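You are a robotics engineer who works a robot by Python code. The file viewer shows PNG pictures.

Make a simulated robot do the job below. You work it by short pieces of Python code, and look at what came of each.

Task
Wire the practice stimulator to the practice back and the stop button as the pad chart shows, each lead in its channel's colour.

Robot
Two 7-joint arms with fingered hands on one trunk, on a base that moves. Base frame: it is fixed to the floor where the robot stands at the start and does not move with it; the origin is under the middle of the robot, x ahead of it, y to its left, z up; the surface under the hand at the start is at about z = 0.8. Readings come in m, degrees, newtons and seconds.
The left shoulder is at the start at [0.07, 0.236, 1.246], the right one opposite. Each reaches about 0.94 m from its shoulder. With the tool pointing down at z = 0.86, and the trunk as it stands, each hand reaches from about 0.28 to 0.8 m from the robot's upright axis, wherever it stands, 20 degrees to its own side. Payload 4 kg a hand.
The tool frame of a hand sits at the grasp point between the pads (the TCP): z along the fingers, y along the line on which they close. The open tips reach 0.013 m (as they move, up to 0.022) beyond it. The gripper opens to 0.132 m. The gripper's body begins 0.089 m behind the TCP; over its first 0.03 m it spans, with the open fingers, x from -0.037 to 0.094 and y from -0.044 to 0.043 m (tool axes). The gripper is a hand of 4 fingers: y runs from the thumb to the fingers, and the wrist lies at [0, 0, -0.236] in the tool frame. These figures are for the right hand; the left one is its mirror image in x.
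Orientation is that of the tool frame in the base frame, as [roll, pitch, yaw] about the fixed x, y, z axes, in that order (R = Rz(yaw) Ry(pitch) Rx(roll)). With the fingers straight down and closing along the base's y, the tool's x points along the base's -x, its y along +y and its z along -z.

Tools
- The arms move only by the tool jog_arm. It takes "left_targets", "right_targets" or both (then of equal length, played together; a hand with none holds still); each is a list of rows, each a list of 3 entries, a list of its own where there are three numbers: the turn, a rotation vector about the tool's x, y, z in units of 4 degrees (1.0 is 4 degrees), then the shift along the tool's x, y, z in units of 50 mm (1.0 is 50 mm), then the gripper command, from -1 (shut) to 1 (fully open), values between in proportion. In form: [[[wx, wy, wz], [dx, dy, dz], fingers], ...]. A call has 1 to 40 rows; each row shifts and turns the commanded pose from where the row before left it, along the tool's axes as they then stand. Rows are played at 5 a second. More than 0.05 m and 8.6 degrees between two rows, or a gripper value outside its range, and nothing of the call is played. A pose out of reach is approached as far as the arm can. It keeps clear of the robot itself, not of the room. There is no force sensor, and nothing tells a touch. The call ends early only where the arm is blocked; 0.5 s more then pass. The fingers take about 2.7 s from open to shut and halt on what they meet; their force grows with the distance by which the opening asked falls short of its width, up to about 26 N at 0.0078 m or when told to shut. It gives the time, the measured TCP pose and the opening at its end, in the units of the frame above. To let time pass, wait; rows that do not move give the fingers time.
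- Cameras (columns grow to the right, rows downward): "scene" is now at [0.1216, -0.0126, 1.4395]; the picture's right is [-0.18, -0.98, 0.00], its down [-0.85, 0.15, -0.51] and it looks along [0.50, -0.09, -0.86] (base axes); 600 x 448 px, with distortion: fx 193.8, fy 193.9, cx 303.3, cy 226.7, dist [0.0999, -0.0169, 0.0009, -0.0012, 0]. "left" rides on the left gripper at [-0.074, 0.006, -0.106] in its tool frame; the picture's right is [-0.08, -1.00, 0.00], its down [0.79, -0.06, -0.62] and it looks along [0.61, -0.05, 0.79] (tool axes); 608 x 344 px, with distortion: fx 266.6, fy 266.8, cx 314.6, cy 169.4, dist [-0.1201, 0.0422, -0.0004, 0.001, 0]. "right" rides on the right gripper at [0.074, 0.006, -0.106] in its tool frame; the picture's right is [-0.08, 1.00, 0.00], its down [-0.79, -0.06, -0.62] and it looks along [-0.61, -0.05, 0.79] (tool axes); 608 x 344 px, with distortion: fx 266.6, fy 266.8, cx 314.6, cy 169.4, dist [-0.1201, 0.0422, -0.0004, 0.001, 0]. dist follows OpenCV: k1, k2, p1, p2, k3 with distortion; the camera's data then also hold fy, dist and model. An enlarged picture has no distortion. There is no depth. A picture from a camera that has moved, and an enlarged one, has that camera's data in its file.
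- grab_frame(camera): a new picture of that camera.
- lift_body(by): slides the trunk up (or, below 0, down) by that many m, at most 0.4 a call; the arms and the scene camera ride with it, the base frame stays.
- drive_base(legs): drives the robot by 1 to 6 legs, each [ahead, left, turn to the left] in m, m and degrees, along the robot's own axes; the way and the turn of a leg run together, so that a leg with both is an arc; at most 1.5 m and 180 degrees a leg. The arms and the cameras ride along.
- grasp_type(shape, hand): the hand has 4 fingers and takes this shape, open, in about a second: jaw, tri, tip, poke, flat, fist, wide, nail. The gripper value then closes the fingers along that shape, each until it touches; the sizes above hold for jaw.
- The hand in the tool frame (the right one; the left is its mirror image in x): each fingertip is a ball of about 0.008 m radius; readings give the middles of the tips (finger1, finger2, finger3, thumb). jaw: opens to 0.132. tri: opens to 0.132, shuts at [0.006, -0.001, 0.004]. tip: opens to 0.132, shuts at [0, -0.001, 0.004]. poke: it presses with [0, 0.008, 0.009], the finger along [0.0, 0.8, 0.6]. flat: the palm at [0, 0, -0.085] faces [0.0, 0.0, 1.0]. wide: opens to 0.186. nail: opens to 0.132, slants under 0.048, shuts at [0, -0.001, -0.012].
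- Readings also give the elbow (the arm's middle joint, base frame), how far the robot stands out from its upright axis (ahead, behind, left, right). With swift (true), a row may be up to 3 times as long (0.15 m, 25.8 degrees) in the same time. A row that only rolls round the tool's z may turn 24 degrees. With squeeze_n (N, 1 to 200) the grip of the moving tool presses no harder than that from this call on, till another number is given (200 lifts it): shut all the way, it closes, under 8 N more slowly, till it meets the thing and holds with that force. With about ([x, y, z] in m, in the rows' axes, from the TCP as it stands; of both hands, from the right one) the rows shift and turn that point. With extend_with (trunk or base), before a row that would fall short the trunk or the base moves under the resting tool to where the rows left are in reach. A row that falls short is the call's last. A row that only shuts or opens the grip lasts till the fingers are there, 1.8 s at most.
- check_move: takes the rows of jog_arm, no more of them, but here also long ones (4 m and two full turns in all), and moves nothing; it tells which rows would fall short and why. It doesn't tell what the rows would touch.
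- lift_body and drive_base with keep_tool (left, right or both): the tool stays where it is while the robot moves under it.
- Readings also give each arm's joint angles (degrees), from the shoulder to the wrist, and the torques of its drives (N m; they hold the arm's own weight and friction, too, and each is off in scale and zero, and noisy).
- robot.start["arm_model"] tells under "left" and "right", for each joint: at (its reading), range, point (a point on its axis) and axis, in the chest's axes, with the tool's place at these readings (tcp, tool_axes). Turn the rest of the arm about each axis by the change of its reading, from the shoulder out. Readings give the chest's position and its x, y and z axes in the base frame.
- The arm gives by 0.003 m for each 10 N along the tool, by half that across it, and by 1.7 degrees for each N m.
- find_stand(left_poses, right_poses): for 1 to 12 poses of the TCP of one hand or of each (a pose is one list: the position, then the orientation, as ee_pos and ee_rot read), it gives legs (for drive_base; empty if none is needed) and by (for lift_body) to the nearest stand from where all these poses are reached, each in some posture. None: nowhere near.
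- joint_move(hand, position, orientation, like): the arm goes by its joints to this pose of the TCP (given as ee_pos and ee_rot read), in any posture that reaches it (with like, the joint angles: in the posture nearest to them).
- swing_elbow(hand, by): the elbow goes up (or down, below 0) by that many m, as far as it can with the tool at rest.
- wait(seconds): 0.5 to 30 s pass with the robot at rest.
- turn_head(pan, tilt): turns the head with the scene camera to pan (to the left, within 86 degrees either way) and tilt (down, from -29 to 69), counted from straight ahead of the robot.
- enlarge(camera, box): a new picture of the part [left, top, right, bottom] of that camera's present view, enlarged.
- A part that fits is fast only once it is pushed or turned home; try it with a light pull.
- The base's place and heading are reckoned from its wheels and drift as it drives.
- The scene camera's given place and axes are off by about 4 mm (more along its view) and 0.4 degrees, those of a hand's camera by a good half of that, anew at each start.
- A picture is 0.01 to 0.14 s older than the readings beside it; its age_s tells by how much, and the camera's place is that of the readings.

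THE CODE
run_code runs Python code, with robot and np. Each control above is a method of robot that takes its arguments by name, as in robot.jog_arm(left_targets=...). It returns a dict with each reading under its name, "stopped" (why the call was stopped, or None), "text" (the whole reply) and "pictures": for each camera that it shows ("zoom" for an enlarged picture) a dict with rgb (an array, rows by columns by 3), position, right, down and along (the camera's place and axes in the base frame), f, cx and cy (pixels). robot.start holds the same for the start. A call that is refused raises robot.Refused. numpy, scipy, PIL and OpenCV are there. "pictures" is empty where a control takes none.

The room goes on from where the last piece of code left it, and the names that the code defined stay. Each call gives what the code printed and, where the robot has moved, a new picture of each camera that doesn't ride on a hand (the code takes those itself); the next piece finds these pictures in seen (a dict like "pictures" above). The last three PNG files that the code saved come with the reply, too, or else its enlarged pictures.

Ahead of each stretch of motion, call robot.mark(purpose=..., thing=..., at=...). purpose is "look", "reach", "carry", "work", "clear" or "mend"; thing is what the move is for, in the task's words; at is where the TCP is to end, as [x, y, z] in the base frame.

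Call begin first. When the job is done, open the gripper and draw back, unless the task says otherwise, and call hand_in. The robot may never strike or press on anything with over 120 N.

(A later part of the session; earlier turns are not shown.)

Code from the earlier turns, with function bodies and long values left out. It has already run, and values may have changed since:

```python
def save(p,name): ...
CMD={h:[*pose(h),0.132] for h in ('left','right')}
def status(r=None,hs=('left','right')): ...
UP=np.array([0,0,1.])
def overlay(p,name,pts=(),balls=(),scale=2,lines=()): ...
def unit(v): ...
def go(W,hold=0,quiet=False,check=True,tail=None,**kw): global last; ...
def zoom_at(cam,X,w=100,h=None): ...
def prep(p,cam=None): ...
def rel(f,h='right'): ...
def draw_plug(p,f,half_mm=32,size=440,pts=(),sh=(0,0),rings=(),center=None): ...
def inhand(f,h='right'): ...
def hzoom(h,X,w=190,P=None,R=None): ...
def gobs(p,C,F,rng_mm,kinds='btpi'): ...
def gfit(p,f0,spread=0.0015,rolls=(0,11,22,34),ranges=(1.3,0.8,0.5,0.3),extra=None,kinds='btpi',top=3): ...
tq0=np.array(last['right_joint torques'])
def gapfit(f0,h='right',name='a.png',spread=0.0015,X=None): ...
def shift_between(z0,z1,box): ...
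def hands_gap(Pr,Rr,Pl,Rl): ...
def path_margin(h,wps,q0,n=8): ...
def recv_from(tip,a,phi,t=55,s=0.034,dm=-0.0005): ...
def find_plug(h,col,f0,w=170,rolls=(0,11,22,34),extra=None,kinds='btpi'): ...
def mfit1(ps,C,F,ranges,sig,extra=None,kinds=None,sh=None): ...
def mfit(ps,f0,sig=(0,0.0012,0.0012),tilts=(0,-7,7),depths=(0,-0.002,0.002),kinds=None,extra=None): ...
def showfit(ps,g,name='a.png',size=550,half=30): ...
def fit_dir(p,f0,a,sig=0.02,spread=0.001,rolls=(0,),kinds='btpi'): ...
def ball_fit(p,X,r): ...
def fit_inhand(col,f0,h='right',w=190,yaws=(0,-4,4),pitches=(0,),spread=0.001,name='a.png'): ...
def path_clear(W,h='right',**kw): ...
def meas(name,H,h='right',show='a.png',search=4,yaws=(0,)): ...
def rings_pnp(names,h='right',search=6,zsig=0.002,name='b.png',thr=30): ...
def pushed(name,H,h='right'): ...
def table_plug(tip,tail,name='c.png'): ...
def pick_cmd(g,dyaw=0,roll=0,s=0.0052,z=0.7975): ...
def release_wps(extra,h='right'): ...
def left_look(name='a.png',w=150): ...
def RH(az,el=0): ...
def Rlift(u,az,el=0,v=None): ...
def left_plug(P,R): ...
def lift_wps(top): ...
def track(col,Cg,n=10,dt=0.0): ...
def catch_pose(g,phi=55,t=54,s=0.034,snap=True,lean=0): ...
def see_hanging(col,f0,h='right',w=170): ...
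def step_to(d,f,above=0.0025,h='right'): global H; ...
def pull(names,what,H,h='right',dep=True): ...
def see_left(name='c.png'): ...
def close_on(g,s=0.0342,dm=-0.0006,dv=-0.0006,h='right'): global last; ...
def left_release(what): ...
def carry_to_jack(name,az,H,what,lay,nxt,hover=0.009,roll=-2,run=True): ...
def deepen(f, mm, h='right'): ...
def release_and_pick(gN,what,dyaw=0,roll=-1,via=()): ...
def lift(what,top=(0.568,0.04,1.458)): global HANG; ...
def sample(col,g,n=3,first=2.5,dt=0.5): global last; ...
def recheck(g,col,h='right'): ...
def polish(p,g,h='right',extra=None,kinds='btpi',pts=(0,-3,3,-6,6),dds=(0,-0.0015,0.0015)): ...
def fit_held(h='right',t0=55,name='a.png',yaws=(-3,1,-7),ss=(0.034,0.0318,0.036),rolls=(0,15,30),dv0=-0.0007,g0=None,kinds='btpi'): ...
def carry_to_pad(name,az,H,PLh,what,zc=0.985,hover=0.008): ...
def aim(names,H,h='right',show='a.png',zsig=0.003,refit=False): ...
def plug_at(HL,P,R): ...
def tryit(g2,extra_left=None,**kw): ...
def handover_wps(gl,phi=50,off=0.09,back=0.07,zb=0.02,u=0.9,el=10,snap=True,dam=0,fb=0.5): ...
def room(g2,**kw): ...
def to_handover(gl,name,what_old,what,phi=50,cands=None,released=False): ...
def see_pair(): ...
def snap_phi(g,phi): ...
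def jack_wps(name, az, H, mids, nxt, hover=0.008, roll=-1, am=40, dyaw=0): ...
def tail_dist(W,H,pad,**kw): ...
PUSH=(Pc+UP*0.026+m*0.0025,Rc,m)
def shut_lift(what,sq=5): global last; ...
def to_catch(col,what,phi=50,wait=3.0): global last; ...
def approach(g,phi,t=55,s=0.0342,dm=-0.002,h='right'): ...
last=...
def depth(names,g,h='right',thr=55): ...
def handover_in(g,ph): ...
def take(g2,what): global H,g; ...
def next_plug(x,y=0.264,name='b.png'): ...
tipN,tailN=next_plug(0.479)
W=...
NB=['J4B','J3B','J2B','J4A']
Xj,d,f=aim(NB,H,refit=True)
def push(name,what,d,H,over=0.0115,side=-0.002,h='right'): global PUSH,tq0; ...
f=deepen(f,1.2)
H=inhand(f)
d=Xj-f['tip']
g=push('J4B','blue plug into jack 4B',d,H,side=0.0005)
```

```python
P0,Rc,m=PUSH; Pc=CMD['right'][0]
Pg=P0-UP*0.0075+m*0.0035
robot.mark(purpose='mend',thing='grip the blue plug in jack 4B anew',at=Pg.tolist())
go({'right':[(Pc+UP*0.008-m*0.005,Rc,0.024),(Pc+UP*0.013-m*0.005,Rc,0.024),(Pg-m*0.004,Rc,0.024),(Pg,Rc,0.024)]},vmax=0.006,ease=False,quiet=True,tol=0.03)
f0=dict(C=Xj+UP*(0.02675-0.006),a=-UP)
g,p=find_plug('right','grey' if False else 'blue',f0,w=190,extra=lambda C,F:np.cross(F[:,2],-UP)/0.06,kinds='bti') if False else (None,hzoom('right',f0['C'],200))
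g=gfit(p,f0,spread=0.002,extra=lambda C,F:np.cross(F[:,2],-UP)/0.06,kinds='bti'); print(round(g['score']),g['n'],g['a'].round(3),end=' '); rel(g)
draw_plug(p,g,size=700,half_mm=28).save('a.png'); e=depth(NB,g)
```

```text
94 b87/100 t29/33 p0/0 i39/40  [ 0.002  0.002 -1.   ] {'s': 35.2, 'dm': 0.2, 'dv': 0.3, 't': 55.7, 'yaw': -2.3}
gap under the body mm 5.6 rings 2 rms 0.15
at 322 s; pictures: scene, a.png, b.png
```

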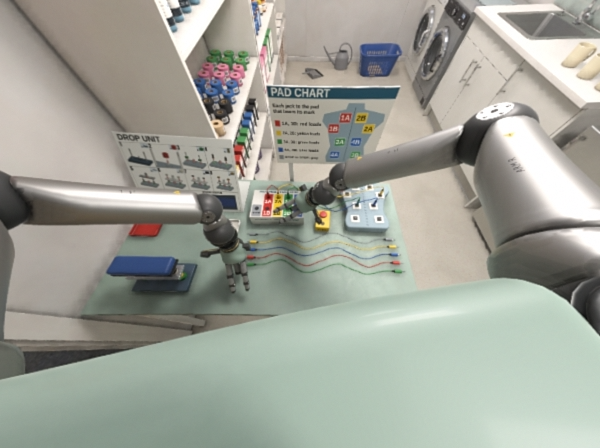

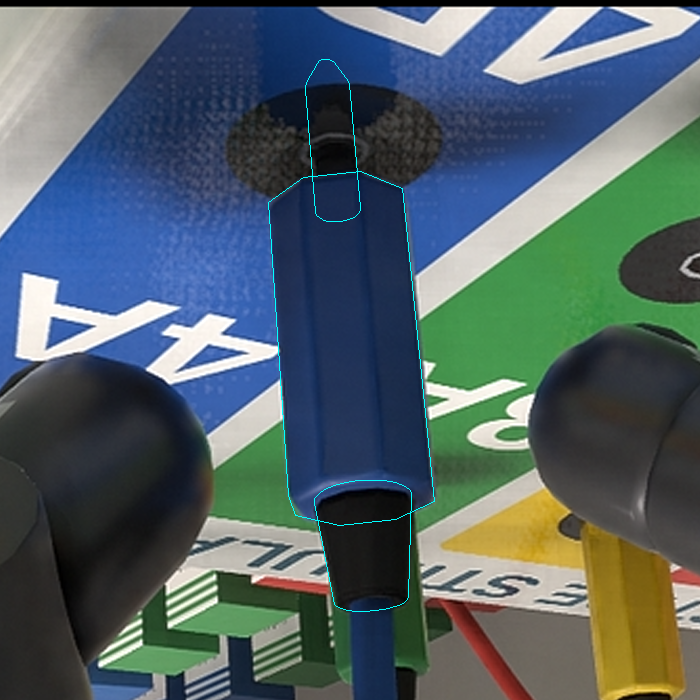

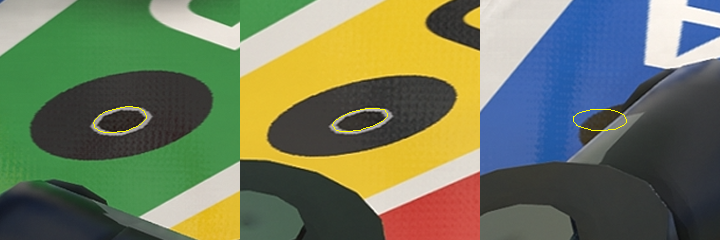

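```python
import inspect
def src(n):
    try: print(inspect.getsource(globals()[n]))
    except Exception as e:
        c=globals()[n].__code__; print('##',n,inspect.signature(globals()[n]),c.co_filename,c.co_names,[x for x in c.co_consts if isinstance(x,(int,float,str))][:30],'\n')
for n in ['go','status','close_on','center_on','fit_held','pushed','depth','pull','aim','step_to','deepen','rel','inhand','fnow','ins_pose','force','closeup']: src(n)
```

```text
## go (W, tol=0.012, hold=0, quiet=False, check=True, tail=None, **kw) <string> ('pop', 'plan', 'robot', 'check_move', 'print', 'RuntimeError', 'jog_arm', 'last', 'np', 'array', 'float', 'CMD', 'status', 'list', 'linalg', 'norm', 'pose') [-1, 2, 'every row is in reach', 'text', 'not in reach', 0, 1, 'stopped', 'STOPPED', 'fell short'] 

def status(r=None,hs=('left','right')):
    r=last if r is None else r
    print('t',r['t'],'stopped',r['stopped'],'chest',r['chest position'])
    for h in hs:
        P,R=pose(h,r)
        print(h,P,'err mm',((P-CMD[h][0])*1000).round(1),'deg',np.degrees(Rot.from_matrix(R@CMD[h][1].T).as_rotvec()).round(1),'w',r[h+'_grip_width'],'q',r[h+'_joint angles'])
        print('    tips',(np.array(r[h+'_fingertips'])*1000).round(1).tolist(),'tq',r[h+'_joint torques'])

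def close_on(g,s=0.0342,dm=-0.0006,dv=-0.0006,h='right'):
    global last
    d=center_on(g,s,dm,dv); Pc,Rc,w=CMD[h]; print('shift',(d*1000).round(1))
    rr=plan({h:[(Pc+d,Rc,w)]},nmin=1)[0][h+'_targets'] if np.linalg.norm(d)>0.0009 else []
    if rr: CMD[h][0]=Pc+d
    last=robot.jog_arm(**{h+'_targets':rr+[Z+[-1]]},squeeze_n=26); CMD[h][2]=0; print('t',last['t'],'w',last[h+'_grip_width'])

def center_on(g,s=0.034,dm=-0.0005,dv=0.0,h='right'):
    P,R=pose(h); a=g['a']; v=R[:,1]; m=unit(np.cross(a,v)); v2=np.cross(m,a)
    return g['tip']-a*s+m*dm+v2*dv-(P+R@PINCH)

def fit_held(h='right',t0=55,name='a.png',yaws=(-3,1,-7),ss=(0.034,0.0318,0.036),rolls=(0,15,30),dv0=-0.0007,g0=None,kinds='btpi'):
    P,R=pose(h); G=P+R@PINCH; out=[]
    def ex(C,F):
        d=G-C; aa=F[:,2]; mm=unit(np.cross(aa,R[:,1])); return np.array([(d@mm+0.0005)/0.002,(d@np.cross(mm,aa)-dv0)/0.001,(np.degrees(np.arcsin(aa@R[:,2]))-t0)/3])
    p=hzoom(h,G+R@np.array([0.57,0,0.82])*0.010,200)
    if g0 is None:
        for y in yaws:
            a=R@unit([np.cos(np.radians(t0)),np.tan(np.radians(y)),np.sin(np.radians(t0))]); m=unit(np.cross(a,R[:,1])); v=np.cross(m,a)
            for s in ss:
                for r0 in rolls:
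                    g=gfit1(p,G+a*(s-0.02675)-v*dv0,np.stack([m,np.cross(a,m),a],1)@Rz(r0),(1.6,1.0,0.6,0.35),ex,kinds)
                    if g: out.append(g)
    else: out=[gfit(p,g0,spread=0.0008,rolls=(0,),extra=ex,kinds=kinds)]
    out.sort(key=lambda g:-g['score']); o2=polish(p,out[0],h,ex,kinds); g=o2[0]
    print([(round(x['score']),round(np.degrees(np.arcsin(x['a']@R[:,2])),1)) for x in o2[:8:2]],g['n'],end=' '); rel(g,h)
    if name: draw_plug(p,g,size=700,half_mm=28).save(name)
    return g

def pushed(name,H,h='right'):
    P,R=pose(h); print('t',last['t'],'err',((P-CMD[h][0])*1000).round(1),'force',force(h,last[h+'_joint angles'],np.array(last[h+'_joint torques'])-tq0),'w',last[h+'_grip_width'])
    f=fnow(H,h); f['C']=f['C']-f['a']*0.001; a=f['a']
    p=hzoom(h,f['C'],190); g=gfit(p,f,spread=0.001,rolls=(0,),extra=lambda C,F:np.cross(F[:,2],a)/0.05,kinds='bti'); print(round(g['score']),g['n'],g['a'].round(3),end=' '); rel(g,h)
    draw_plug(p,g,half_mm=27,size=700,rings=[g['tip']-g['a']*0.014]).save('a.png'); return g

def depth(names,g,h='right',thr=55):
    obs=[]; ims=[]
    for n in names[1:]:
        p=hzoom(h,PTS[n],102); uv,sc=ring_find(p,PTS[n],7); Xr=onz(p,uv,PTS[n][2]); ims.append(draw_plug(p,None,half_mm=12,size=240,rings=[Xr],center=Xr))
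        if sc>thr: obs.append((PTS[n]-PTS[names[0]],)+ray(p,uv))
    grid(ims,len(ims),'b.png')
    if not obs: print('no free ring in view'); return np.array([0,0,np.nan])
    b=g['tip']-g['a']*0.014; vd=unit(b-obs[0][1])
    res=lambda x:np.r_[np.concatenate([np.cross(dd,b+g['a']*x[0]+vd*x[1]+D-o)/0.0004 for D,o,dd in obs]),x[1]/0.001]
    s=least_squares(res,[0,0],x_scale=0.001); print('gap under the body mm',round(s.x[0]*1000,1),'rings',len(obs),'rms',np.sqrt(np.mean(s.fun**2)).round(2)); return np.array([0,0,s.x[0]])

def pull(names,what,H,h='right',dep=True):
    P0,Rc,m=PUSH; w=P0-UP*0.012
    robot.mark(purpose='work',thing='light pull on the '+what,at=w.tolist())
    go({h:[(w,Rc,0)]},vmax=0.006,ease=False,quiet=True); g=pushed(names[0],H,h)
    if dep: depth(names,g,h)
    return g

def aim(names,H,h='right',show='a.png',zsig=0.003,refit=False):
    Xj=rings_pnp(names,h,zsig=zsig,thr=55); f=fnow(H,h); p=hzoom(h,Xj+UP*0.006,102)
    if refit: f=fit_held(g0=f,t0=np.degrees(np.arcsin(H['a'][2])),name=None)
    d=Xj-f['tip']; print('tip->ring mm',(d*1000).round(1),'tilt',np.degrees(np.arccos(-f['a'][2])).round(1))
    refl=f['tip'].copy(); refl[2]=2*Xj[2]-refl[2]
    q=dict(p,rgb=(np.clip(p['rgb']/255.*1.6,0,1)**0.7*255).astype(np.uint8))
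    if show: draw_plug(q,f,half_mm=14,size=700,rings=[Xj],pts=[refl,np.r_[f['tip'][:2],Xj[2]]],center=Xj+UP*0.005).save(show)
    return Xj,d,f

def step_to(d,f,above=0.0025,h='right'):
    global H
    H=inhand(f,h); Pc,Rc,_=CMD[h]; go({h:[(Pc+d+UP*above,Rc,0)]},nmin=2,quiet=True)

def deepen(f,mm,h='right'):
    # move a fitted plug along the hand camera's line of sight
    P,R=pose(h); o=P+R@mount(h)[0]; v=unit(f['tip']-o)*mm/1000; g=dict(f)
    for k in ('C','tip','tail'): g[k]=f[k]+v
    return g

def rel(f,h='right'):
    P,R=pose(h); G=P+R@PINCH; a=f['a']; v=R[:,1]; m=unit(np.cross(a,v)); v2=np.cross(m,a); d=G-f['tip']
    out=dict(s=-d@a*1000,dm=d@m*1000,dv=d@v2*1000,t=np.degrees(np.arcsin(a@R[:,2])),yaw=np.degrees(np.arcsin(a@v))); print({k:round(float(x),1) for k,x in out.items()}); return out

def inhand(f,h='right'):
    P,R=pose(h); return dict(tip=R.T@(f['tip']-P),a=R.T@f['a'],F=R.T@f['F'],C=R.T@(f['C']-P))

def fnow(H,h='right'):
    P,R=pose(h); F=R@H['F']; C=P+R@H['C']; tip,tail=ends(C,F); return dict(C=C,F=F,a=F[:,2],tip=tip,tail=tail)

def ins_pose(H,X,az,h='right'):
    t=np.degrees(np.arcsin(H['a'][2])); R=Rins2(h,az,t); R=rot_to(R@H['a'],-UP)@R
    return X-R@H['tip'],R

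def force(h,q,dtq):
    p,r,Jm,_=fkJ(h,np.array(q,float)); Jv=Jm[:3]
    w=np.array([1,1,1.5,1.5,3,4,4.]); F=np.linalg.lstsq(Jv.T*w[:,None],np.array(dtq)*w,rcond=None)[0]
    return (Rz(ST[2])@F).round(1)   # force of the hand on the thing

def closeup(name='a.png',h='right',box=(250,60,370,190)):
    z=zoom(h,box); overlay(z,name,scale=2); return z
at 322 s; pictures: none, as the robot has not moved
```

```python
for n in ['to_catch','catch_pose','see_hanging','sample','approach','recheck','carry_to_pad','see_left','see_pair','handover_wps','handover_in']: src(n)
status()
p=hzoom('right',g['C'],190); draw_plug(p,g,half_mm=30,size=700).save('a.png'); rel(g)
r=robot.grab_frame(camera='scene'); save(r['pictures']['scene'],'b.png')
```

```text
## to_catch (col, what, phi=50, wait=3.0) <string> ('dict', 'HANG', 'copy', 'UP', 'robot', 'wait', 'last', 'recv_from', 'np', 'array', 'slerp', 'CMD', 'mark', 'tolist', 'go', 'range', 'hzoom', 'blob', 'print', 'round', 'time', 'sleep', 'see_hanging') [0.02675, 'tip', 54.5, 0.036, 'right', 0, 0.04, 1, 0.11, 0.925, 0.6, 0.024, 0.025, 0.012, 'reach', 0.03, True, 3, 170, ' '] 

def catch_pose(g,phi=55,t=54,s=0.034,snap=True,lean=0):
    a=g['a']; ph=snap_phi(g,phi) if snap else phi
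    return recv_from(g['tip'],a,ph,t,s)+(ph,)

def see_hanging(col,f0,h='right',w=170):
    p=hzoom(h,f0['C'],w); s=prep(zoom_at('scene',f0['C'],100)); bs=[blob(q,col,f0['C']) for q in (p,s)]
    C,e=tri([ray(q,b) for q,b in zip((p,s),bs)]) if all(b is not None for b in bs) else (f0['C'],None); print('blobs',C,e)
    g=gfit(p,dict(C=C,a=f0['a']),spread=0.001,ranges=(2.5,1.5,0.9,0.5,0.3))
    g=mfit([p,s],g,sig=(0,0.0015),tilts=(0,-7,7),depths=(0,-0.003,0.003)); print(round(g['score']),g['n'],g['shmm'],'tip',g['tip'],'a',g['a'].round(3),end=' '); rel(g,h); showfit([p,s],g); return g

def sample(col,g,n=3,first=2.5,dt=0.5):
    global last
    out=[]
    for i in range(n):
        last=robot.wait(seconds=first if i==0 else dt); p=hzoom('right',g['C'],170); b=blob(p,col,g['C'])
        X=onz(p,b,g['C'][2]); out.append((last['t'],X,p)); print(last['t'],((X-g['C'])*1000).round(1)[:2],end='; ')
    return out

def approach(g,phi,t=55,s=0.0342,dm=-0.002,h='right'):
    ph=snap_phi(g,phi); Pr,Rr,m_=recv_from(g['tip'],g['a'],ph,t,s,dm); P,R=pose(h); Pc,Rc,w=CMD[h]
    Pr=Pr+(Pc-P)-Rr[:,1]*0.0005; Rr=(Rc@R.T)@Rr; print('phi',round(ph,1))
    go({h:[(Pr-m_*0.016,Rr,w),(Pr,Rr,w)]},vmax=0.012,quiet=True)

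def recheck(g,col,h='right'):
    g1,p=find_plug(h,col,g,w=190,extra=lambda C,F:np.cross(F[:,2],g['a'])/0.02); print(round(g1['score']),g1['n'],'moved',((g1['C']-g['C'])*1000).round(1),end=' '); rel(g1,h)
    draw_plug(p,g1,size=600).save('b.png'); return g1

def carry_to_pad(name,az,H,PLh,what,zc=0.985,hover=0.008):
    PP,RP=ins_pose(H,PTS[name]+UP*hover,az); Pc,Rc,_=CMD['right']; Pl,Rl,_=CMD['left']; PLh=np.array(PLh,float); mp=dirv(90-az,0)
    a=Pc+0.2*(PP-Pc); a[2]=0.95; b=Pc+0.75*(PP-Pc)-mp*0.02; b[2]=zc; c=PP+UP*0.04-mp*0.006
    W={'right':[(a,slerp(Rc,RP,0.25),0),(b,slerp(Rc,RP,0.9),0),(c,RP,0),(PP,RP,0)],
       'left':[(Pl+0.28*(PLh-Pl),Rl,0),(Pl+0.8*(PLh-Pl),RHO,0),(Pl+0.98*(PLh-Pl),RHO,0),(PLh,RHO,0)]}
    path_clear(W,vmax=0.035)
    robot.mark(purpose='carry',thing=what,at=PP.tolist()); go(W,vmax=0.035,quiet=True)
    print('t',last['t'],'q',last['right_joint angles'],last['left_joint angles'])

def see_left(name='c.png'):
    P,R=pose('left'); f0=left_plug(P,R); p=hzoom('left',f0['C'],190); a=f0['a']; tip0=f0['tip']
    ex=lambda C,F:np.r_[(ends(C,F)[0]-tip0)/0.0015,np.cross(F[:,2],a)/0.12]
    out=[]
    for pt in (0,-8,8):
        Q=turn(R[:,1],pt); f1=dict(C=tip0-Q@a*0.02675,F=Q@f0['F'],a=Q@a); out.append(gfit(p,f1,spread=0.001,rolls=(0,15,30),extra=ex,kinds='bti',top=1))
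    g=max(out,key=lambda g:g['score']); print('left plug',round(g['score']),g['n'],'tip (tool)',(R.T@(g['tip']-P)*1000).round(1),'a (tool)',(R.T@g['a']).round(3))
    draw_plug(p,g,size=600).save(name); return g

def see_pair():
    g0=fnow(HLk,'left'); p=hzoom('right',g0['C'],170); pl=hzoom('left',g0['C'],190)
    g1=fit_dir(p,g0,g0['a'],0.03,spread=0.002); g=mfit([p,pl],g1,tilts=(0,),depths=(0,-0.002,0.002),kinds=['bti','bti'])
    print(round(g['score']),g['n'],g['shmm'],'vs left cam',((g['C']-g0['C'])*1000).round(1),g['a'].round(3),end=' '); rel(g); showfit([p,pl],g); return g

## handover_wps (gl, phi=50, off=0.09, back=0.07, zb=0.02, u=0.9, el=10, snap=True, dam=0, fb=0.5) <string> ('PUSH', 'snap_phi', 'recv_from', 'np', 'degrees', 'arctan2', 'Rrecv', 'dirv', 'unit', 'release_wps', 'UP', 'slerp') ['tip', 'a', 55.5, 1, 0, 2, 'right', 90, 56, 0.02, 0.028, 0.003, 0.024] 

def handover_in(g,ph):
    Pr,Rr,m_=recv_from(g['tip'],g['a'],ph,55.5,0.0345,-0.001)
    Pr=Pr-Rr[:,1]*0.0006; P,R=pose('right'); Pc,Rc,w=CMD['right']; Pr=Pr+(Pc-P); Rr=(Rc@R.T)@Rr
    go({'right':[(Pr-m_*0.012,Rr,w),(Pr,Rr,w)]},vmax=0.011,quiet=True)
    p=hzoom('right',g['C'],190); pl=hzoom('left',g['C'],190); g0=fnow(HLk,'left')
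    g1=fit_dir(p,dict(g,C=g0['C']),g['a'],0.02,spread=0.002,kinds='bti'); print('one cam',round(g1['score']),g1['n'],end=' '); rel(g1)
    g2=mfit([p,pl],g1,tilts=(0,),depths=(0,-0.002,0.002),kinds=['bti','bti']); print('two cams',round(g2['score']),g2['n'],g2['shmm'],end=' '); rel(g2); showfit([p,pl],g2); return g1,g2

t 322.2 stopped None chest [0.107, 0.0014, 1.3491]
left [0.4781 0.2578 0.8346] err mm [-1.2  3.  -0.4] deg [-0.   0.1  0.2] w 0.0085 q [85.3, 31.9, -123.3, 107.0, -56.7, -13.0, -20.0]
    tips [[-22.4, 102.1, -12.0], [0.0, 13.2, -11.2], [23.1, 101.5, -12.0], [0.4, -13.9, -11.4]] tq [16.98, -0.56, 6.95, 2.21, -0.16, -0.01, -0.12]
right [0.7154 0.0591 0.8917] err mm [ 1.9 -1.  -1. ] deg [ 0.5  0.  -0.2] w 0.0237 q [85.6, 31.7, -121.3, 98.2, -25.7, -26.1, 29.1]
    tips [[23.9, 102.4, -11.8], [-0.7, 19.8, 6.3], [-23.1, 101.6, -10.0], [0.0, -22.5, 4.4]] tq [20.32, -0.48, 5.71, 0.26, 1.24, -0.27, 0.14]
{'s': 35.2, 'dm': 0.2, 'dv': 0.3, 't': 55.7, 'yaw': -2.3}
at 322 s; pictures: a.png, b.png
```

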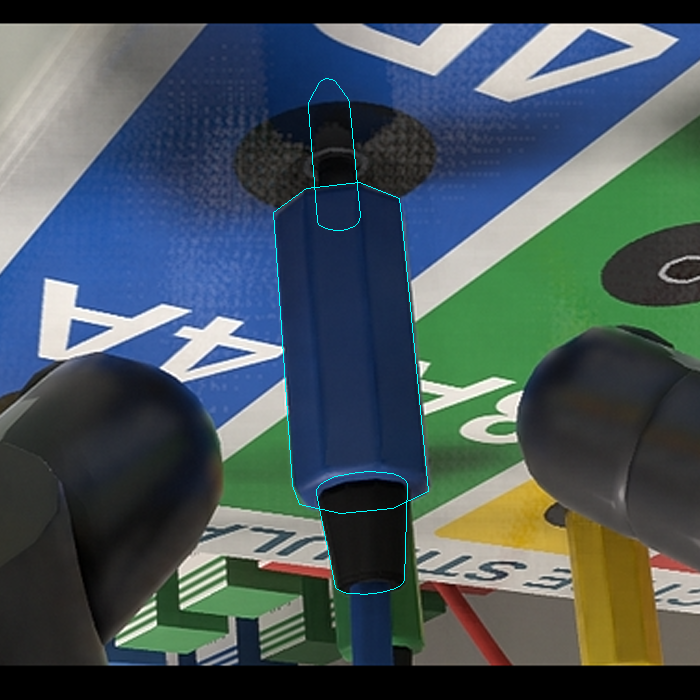

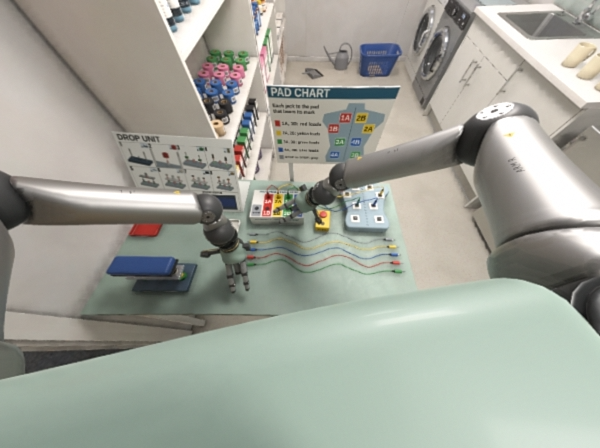

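```python
what='blue plug in jack 4B'
robot.mark(purpose='mend',thing=what,at=CMD['right'][0].tolist())
close_on(g,s=0.034,dm=-0.0002,dv=-0.0003)
a0=g['a']; p=hzoom('right',g['C'],190)
g=gfit(p,g,spread=0.001,rolls=(0,),extra=lambda C,F:np.cross(F[:,2],a0)/0.03,kinds='bti'); print(round(g['score']),g['n'],g['a'].round(3)); rel(g); H=inhand(g)
draw_plug(p,g,half_mm=27,size=700).save('a.png'); dd=depth(NB,g); print(dd)
```

```text
shift [ 0.1 -0.8 -1.2]
t 323.9 w 0.0072
72 b66/72 t31/31 p0/0 i30/38  [-0.     0.009 -1.   ]
{'s': 33.8, 'dm': -0.5, 'dv': -0.1, 't': 55.8, 'yaw': -1.9}
gap under the body mm 5.6 rings 2 rms 0.23
[0.     0.     0.0056]
at 324 s; pictures: scene, a.png, b.png
```

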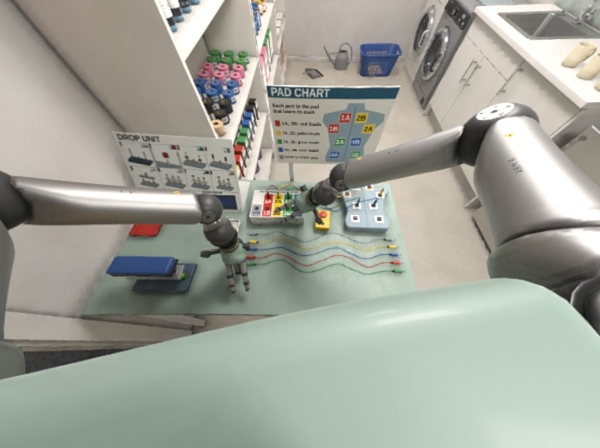

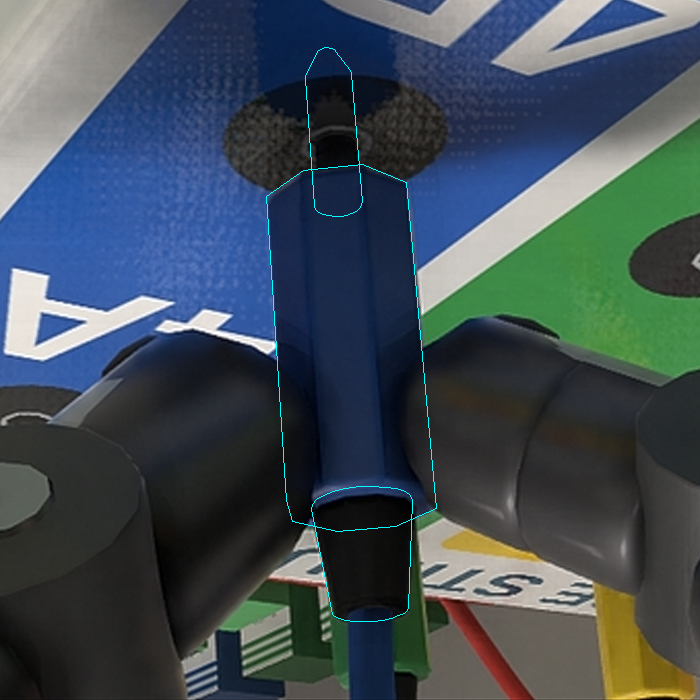

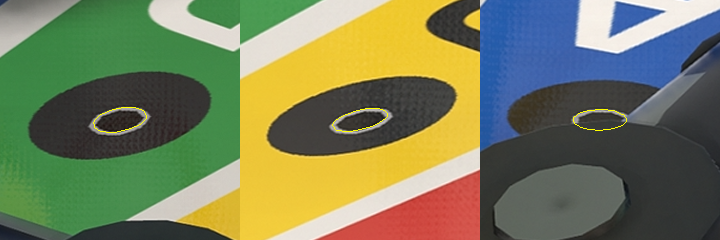

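```python
Pc,Rc,_=CMD['right']; m=-unit(np.r_[Rc[:2,0],0]); tq0=np.array(last['right_joint torques'])
P0=Pc+UP*0.0084; PUSH=(P0,Rc,m)
robot.mark(purpose='work',thing=what,at=(P0-UP*0.014).tolist())
go({'right':[(P0-UP*(0.014+0.0115)-m*0.0012,Rc,0)]},vmax=0.004,ease=False,quiet=True,tol=0.03)
g=pushed('J4B',H); depth(NB,g)
```

```text
t 325.3 err [ 2.6 -0.3  8.8] force [ -1.3   1.4 -14.8] w 0.0076
67 b69/80 t28/33 p0/0 i27/38  [ 0.007 -0.019 -1.   ] {'s': 32.2, 'dm': 0.1, 'dv': -0.4, 't': 54.3, 'yaw': -3.4}
gap under the body mm 0.3 rings 2 rms 0.16
at 325 s; pictures: scene, a.png, b.png
```

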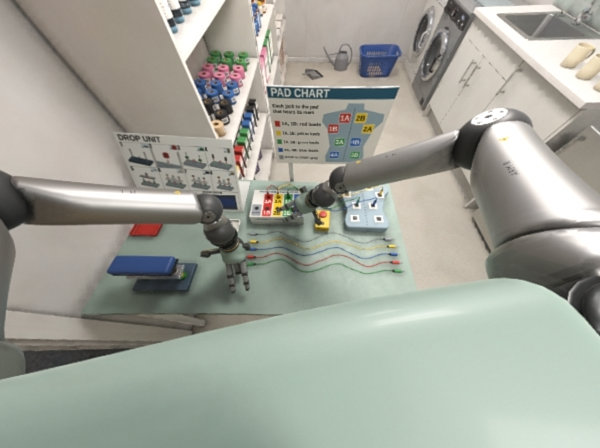

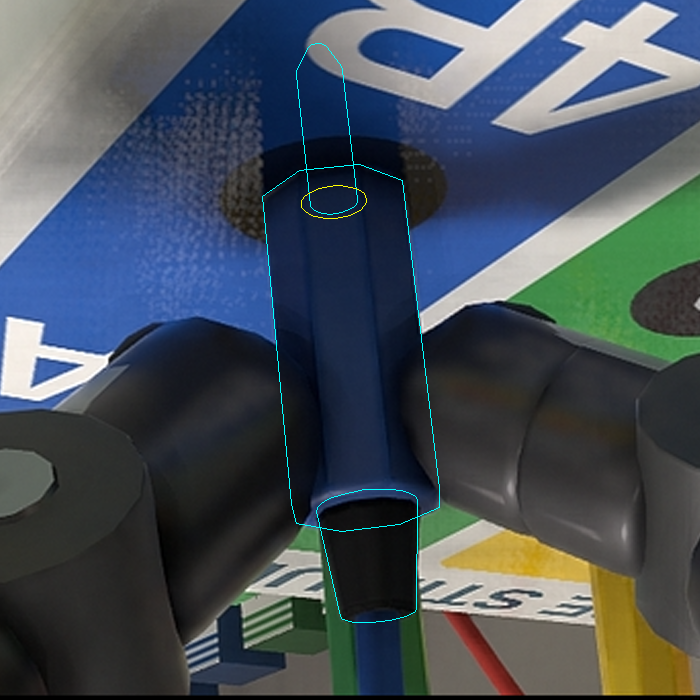

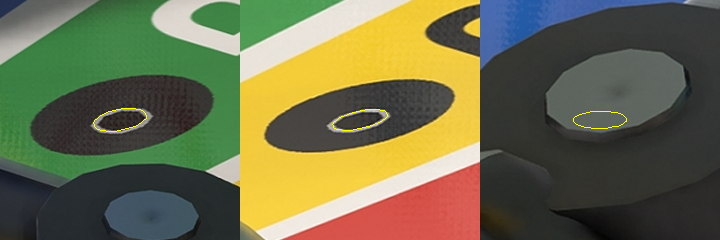

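```python
g=pull(NB,what,H)
gN=table_plug(tipN,tailN)
```

```text
t 326.3 err [ 2.1 -0.7 -4.1] force [-0.8 -2.8  8.8] w 0.007
64 b69/79 t21/34 p0/0 i27/38  [-0.001 -0.008 -1.   ] {'s': 33.8, 'dm': -0.1, 'dv': -0.3, 't': 55.3, 'yaw': -2.6}
gap under the body mm 0.2 rings 2 rms 0.35
table plug 86 b70/74 t20/20 p42/47 i13/17  tip [0.4802 0.2586 0.8032] a [-0.077  0.997 -0.012]
at 326 s; pictures: scene, a.png, b.png, c.png
```

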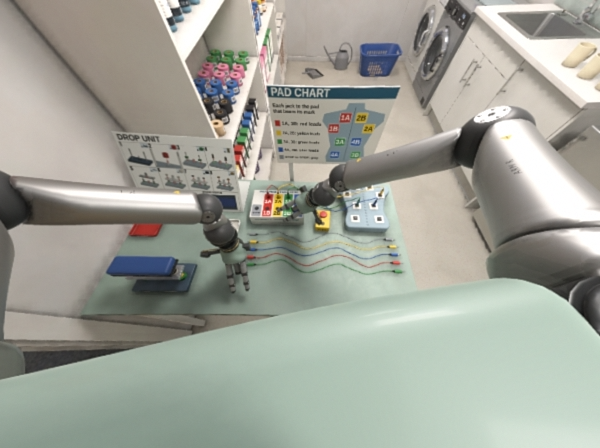

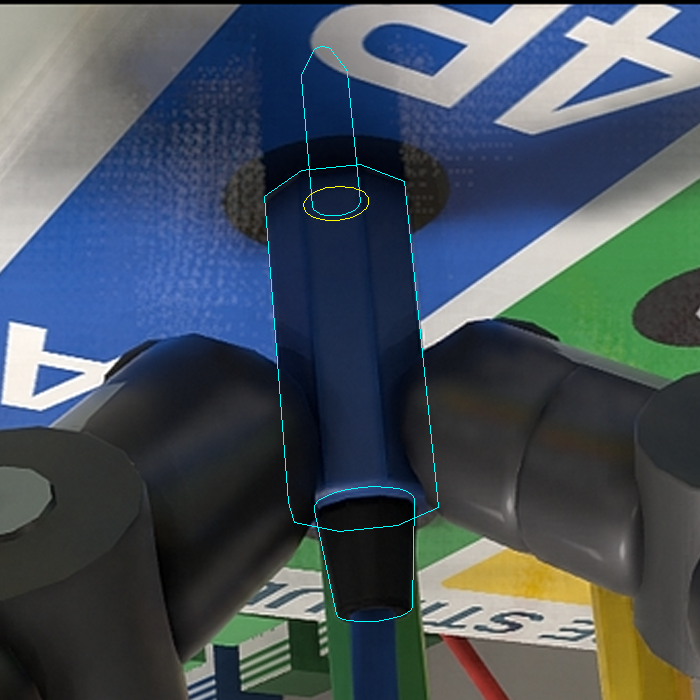

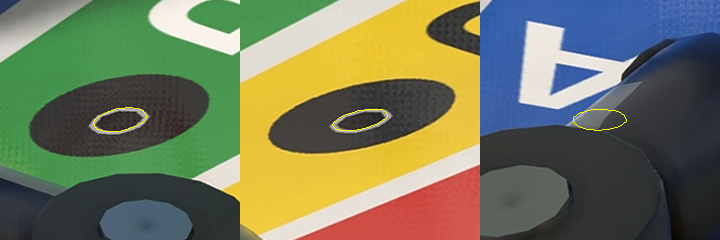

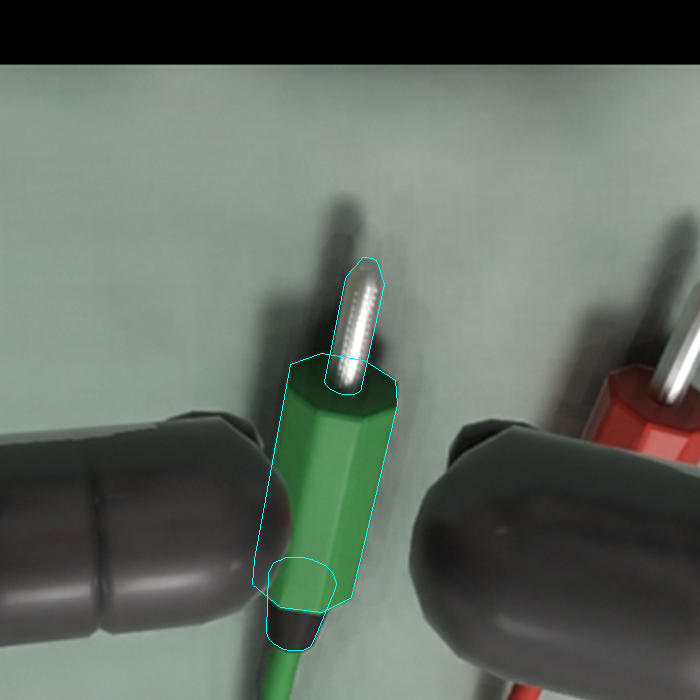

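```python
release_and_pick(gN,'blue plug in jack 4B',dyaw=6)
overlay(prep(zoom_at('scene',np.array([0.76,-0.03,0.85]),190)),'b.png')
```

```text
t 329.0 stopped None chest [0.1058, -0.0004, 1.3489]
left [0.4807 0.2531 0.798 ] err mm [-0.5  2.1  0.5] deg [-0.   0.2 -0. ] w 0.0095 q [81.4, 29.3, -125.1, 101.5, -52.8, -13.8, -22.5]
    tips [[-22.4, 102.1, -12.0], [0.0, 13.2, -11.2], [23.1, 101.5, -12.0], [0.0, -13.7, -12.7]] tq [16.42, -1.07, 6.45, 2.0, -0.08, 0.04, -0.11]
at 329 s; pictures: scene, a.png, b.png
```

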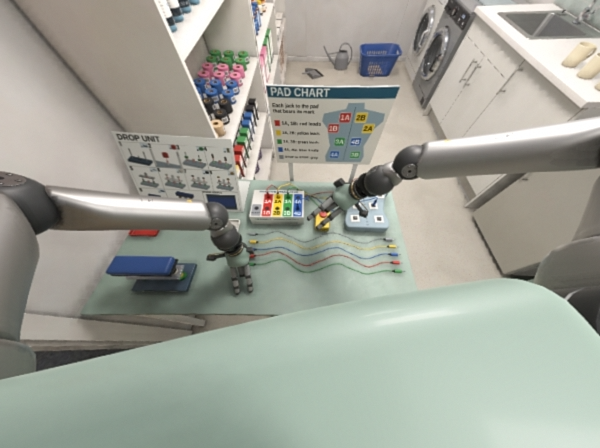

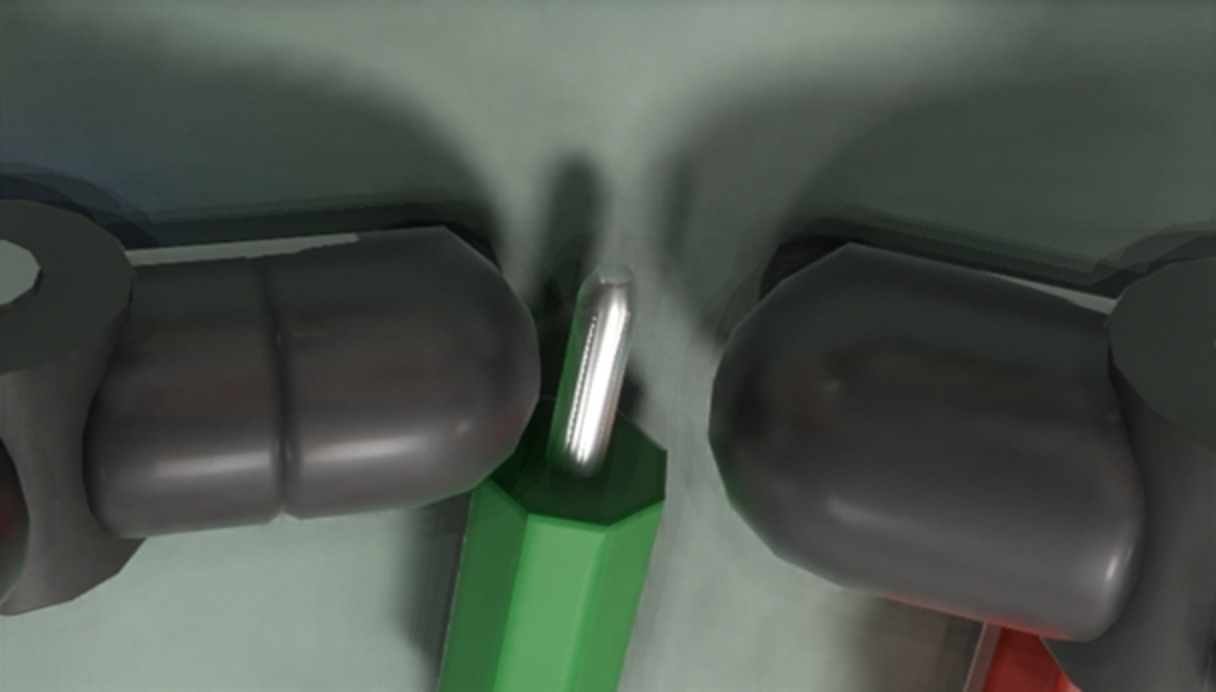

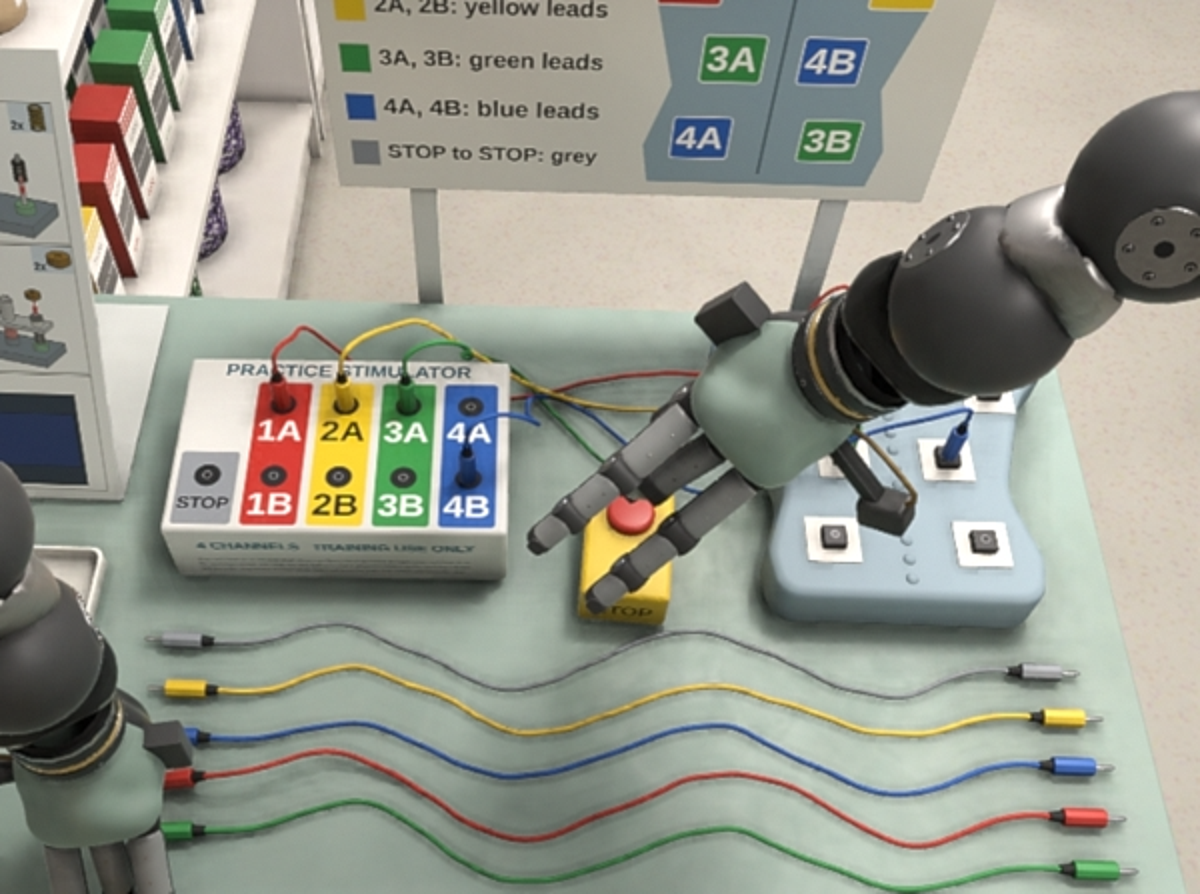

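```python
what='green lead for 3B'; col='green'
shut_lift(what); print(last['left_grip_width'])
```

```text
0.0
at 332 s; pictures: scene, a.png
```

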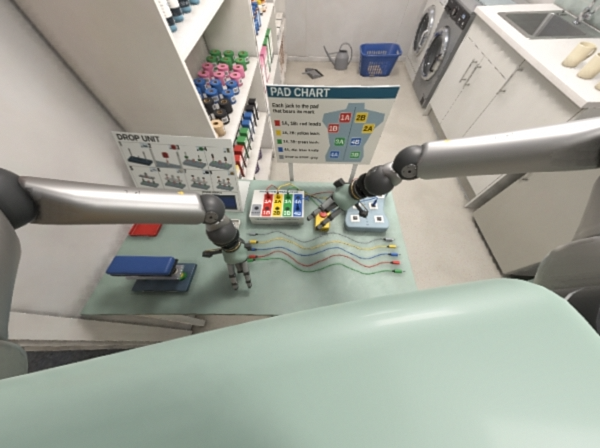

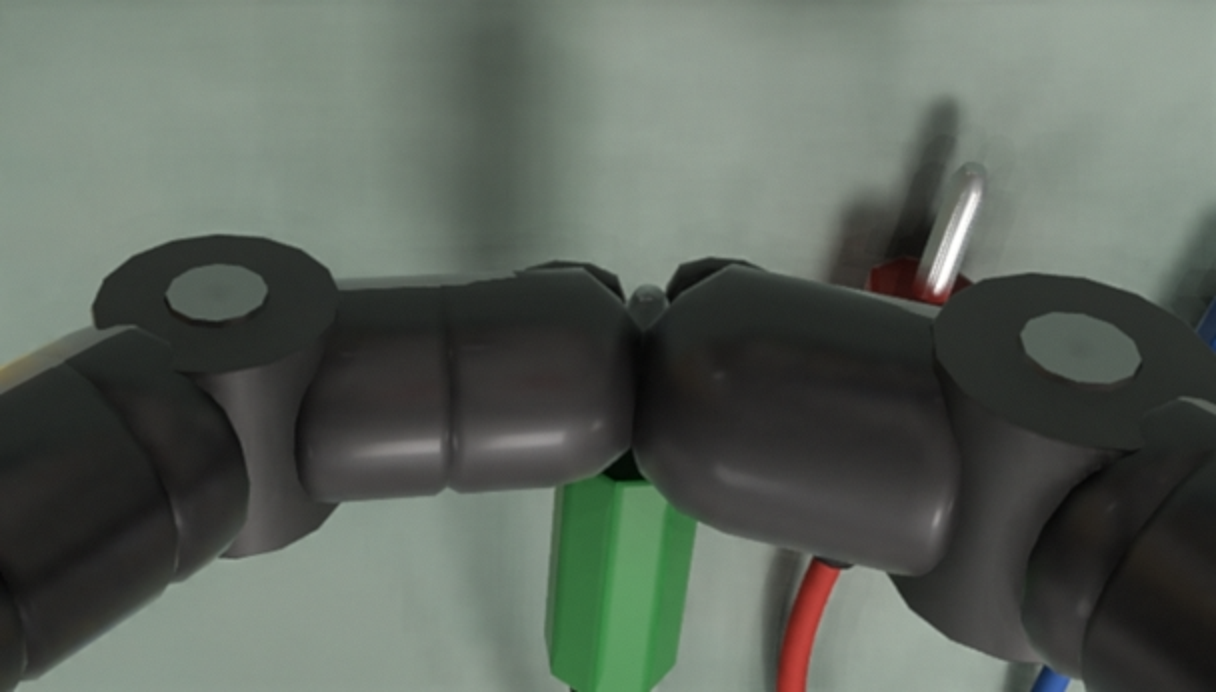

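```python
ps=lift(what)
```

```text
t 338.3 [156.4, 19.6, -94.5, 122.7, -65.5, 3.0, -87.4]
at 339 s; pictures: scene, b.png, a.png
```

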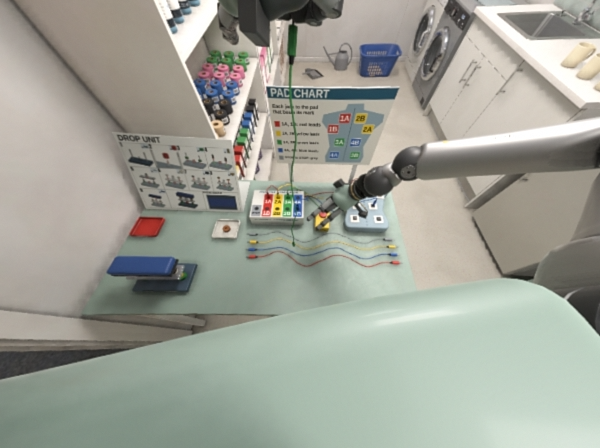

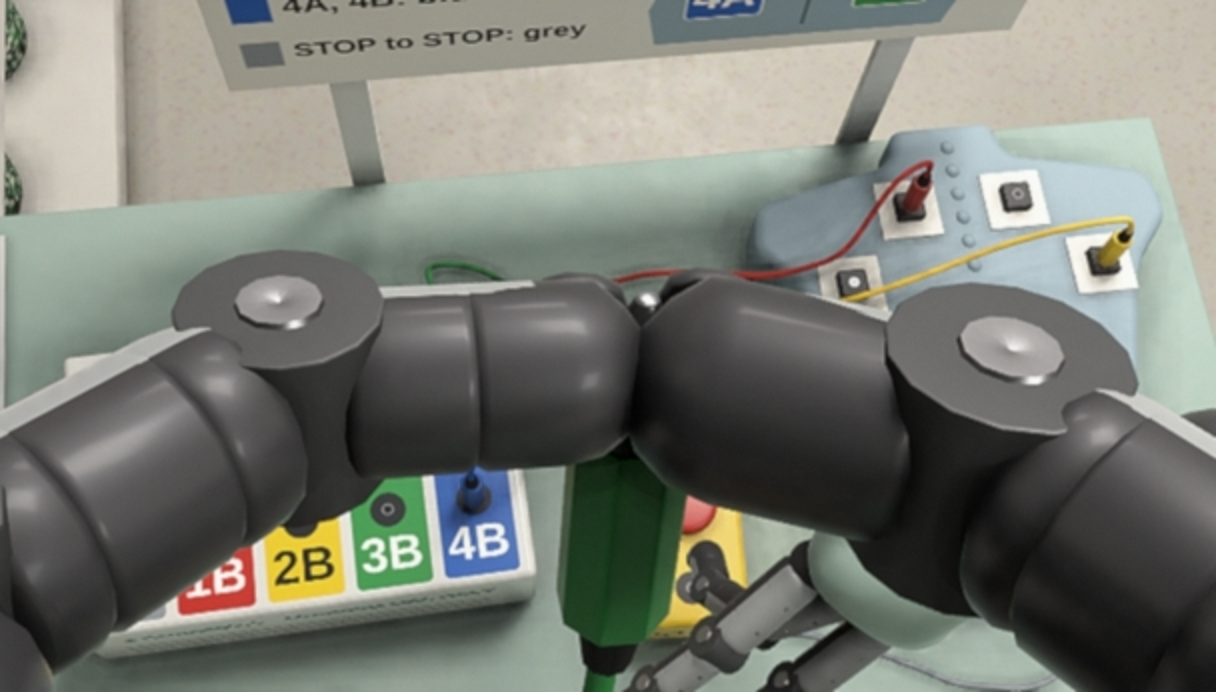

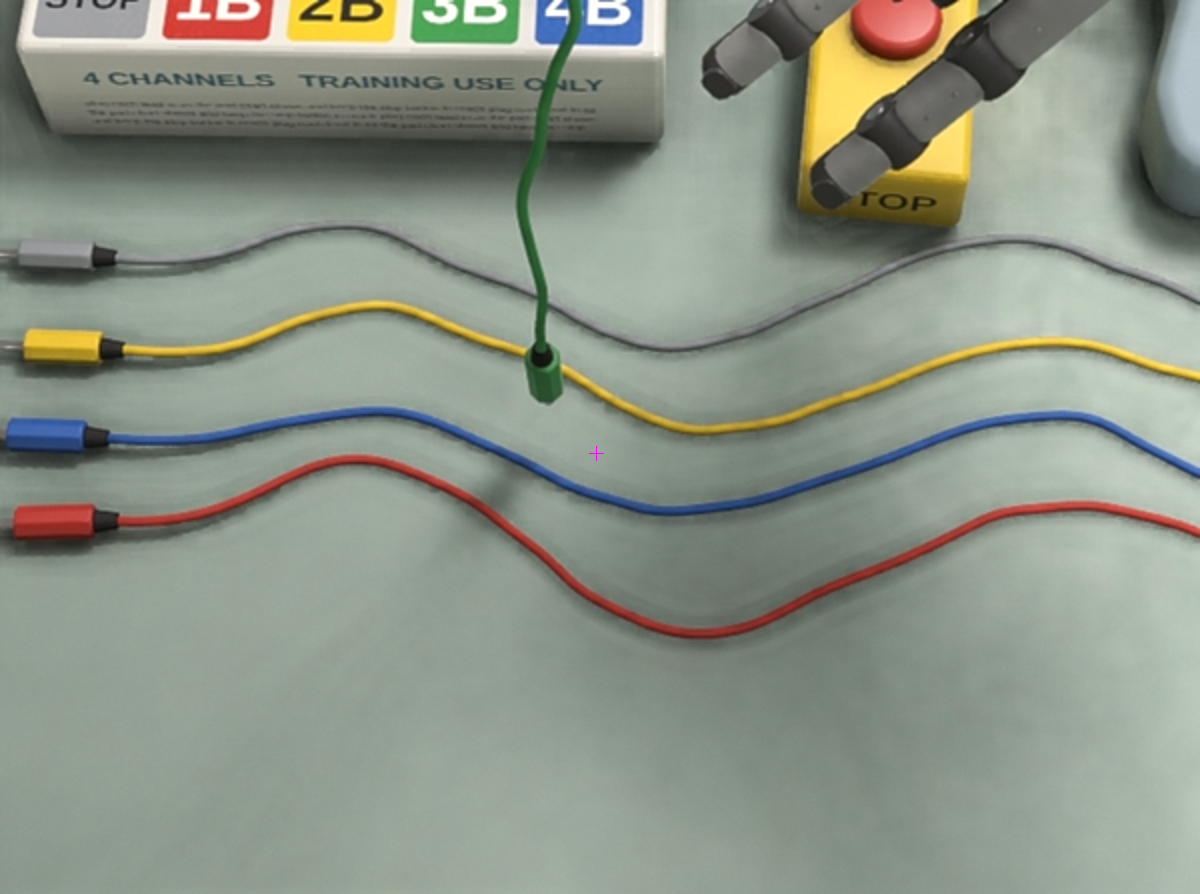

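```python
g=to_catch(col,'hanging plug of the green lead'); print(last['t'])
```

```text
[282.7 194.3] [282.6 194.3] [282.7 194.1] blobs [0.529  0.0462 0.8505] [np.float64(0.0016135090972396043), np.float64(0.001613509097239714)]
154 ['182/225', '40/41'] [[-0.0, -0.0], [-1.4, 0.1]] tip [0.5319 0.0455 0.8244] a [ 0.012 -0.047 -0.999] {'s': 28.9, 'dm': -36.3, 'dv': 2.5, 't': 52.6, 'yaw': -2.5}
347.6
at 348 s; pictures: scene, a.png
```

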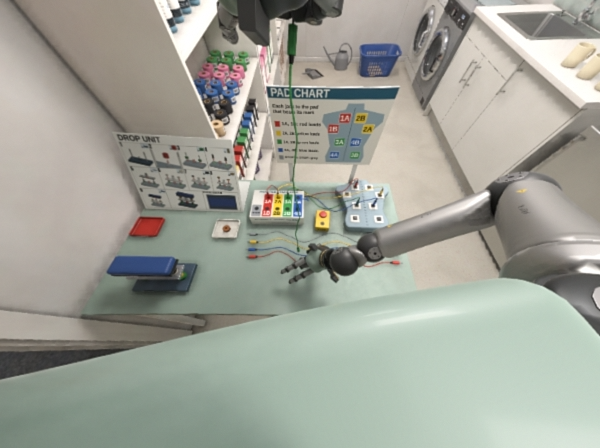

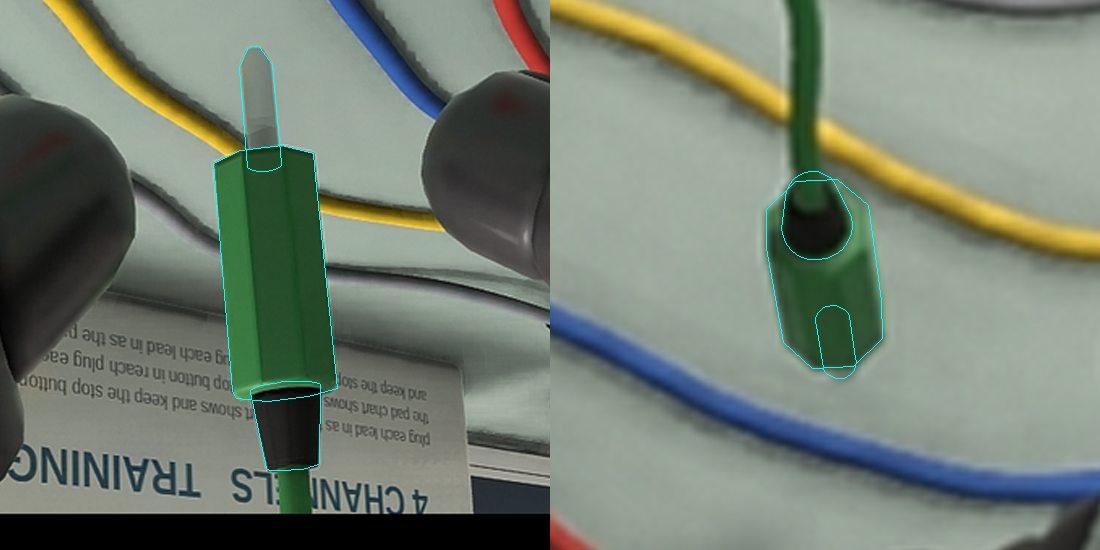

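```python
robot.mark(purpose='reach',thing='hanging plug of the green lead',at=(g['tip']-g['a']*0.034).tolist())
approach(g,50); g1=recheck(g,col)
```

```text
phi 48.6
15 b19/25 t4/7 p0/0 i4/4  moved [-22.6   4.9 -24. ] {'s': 56.3, 'dm': 8.8, 'dv': -19.9, 't': 55.1, 'yaw': -0.1}
at 349 s; pictures: scene, b.png
```

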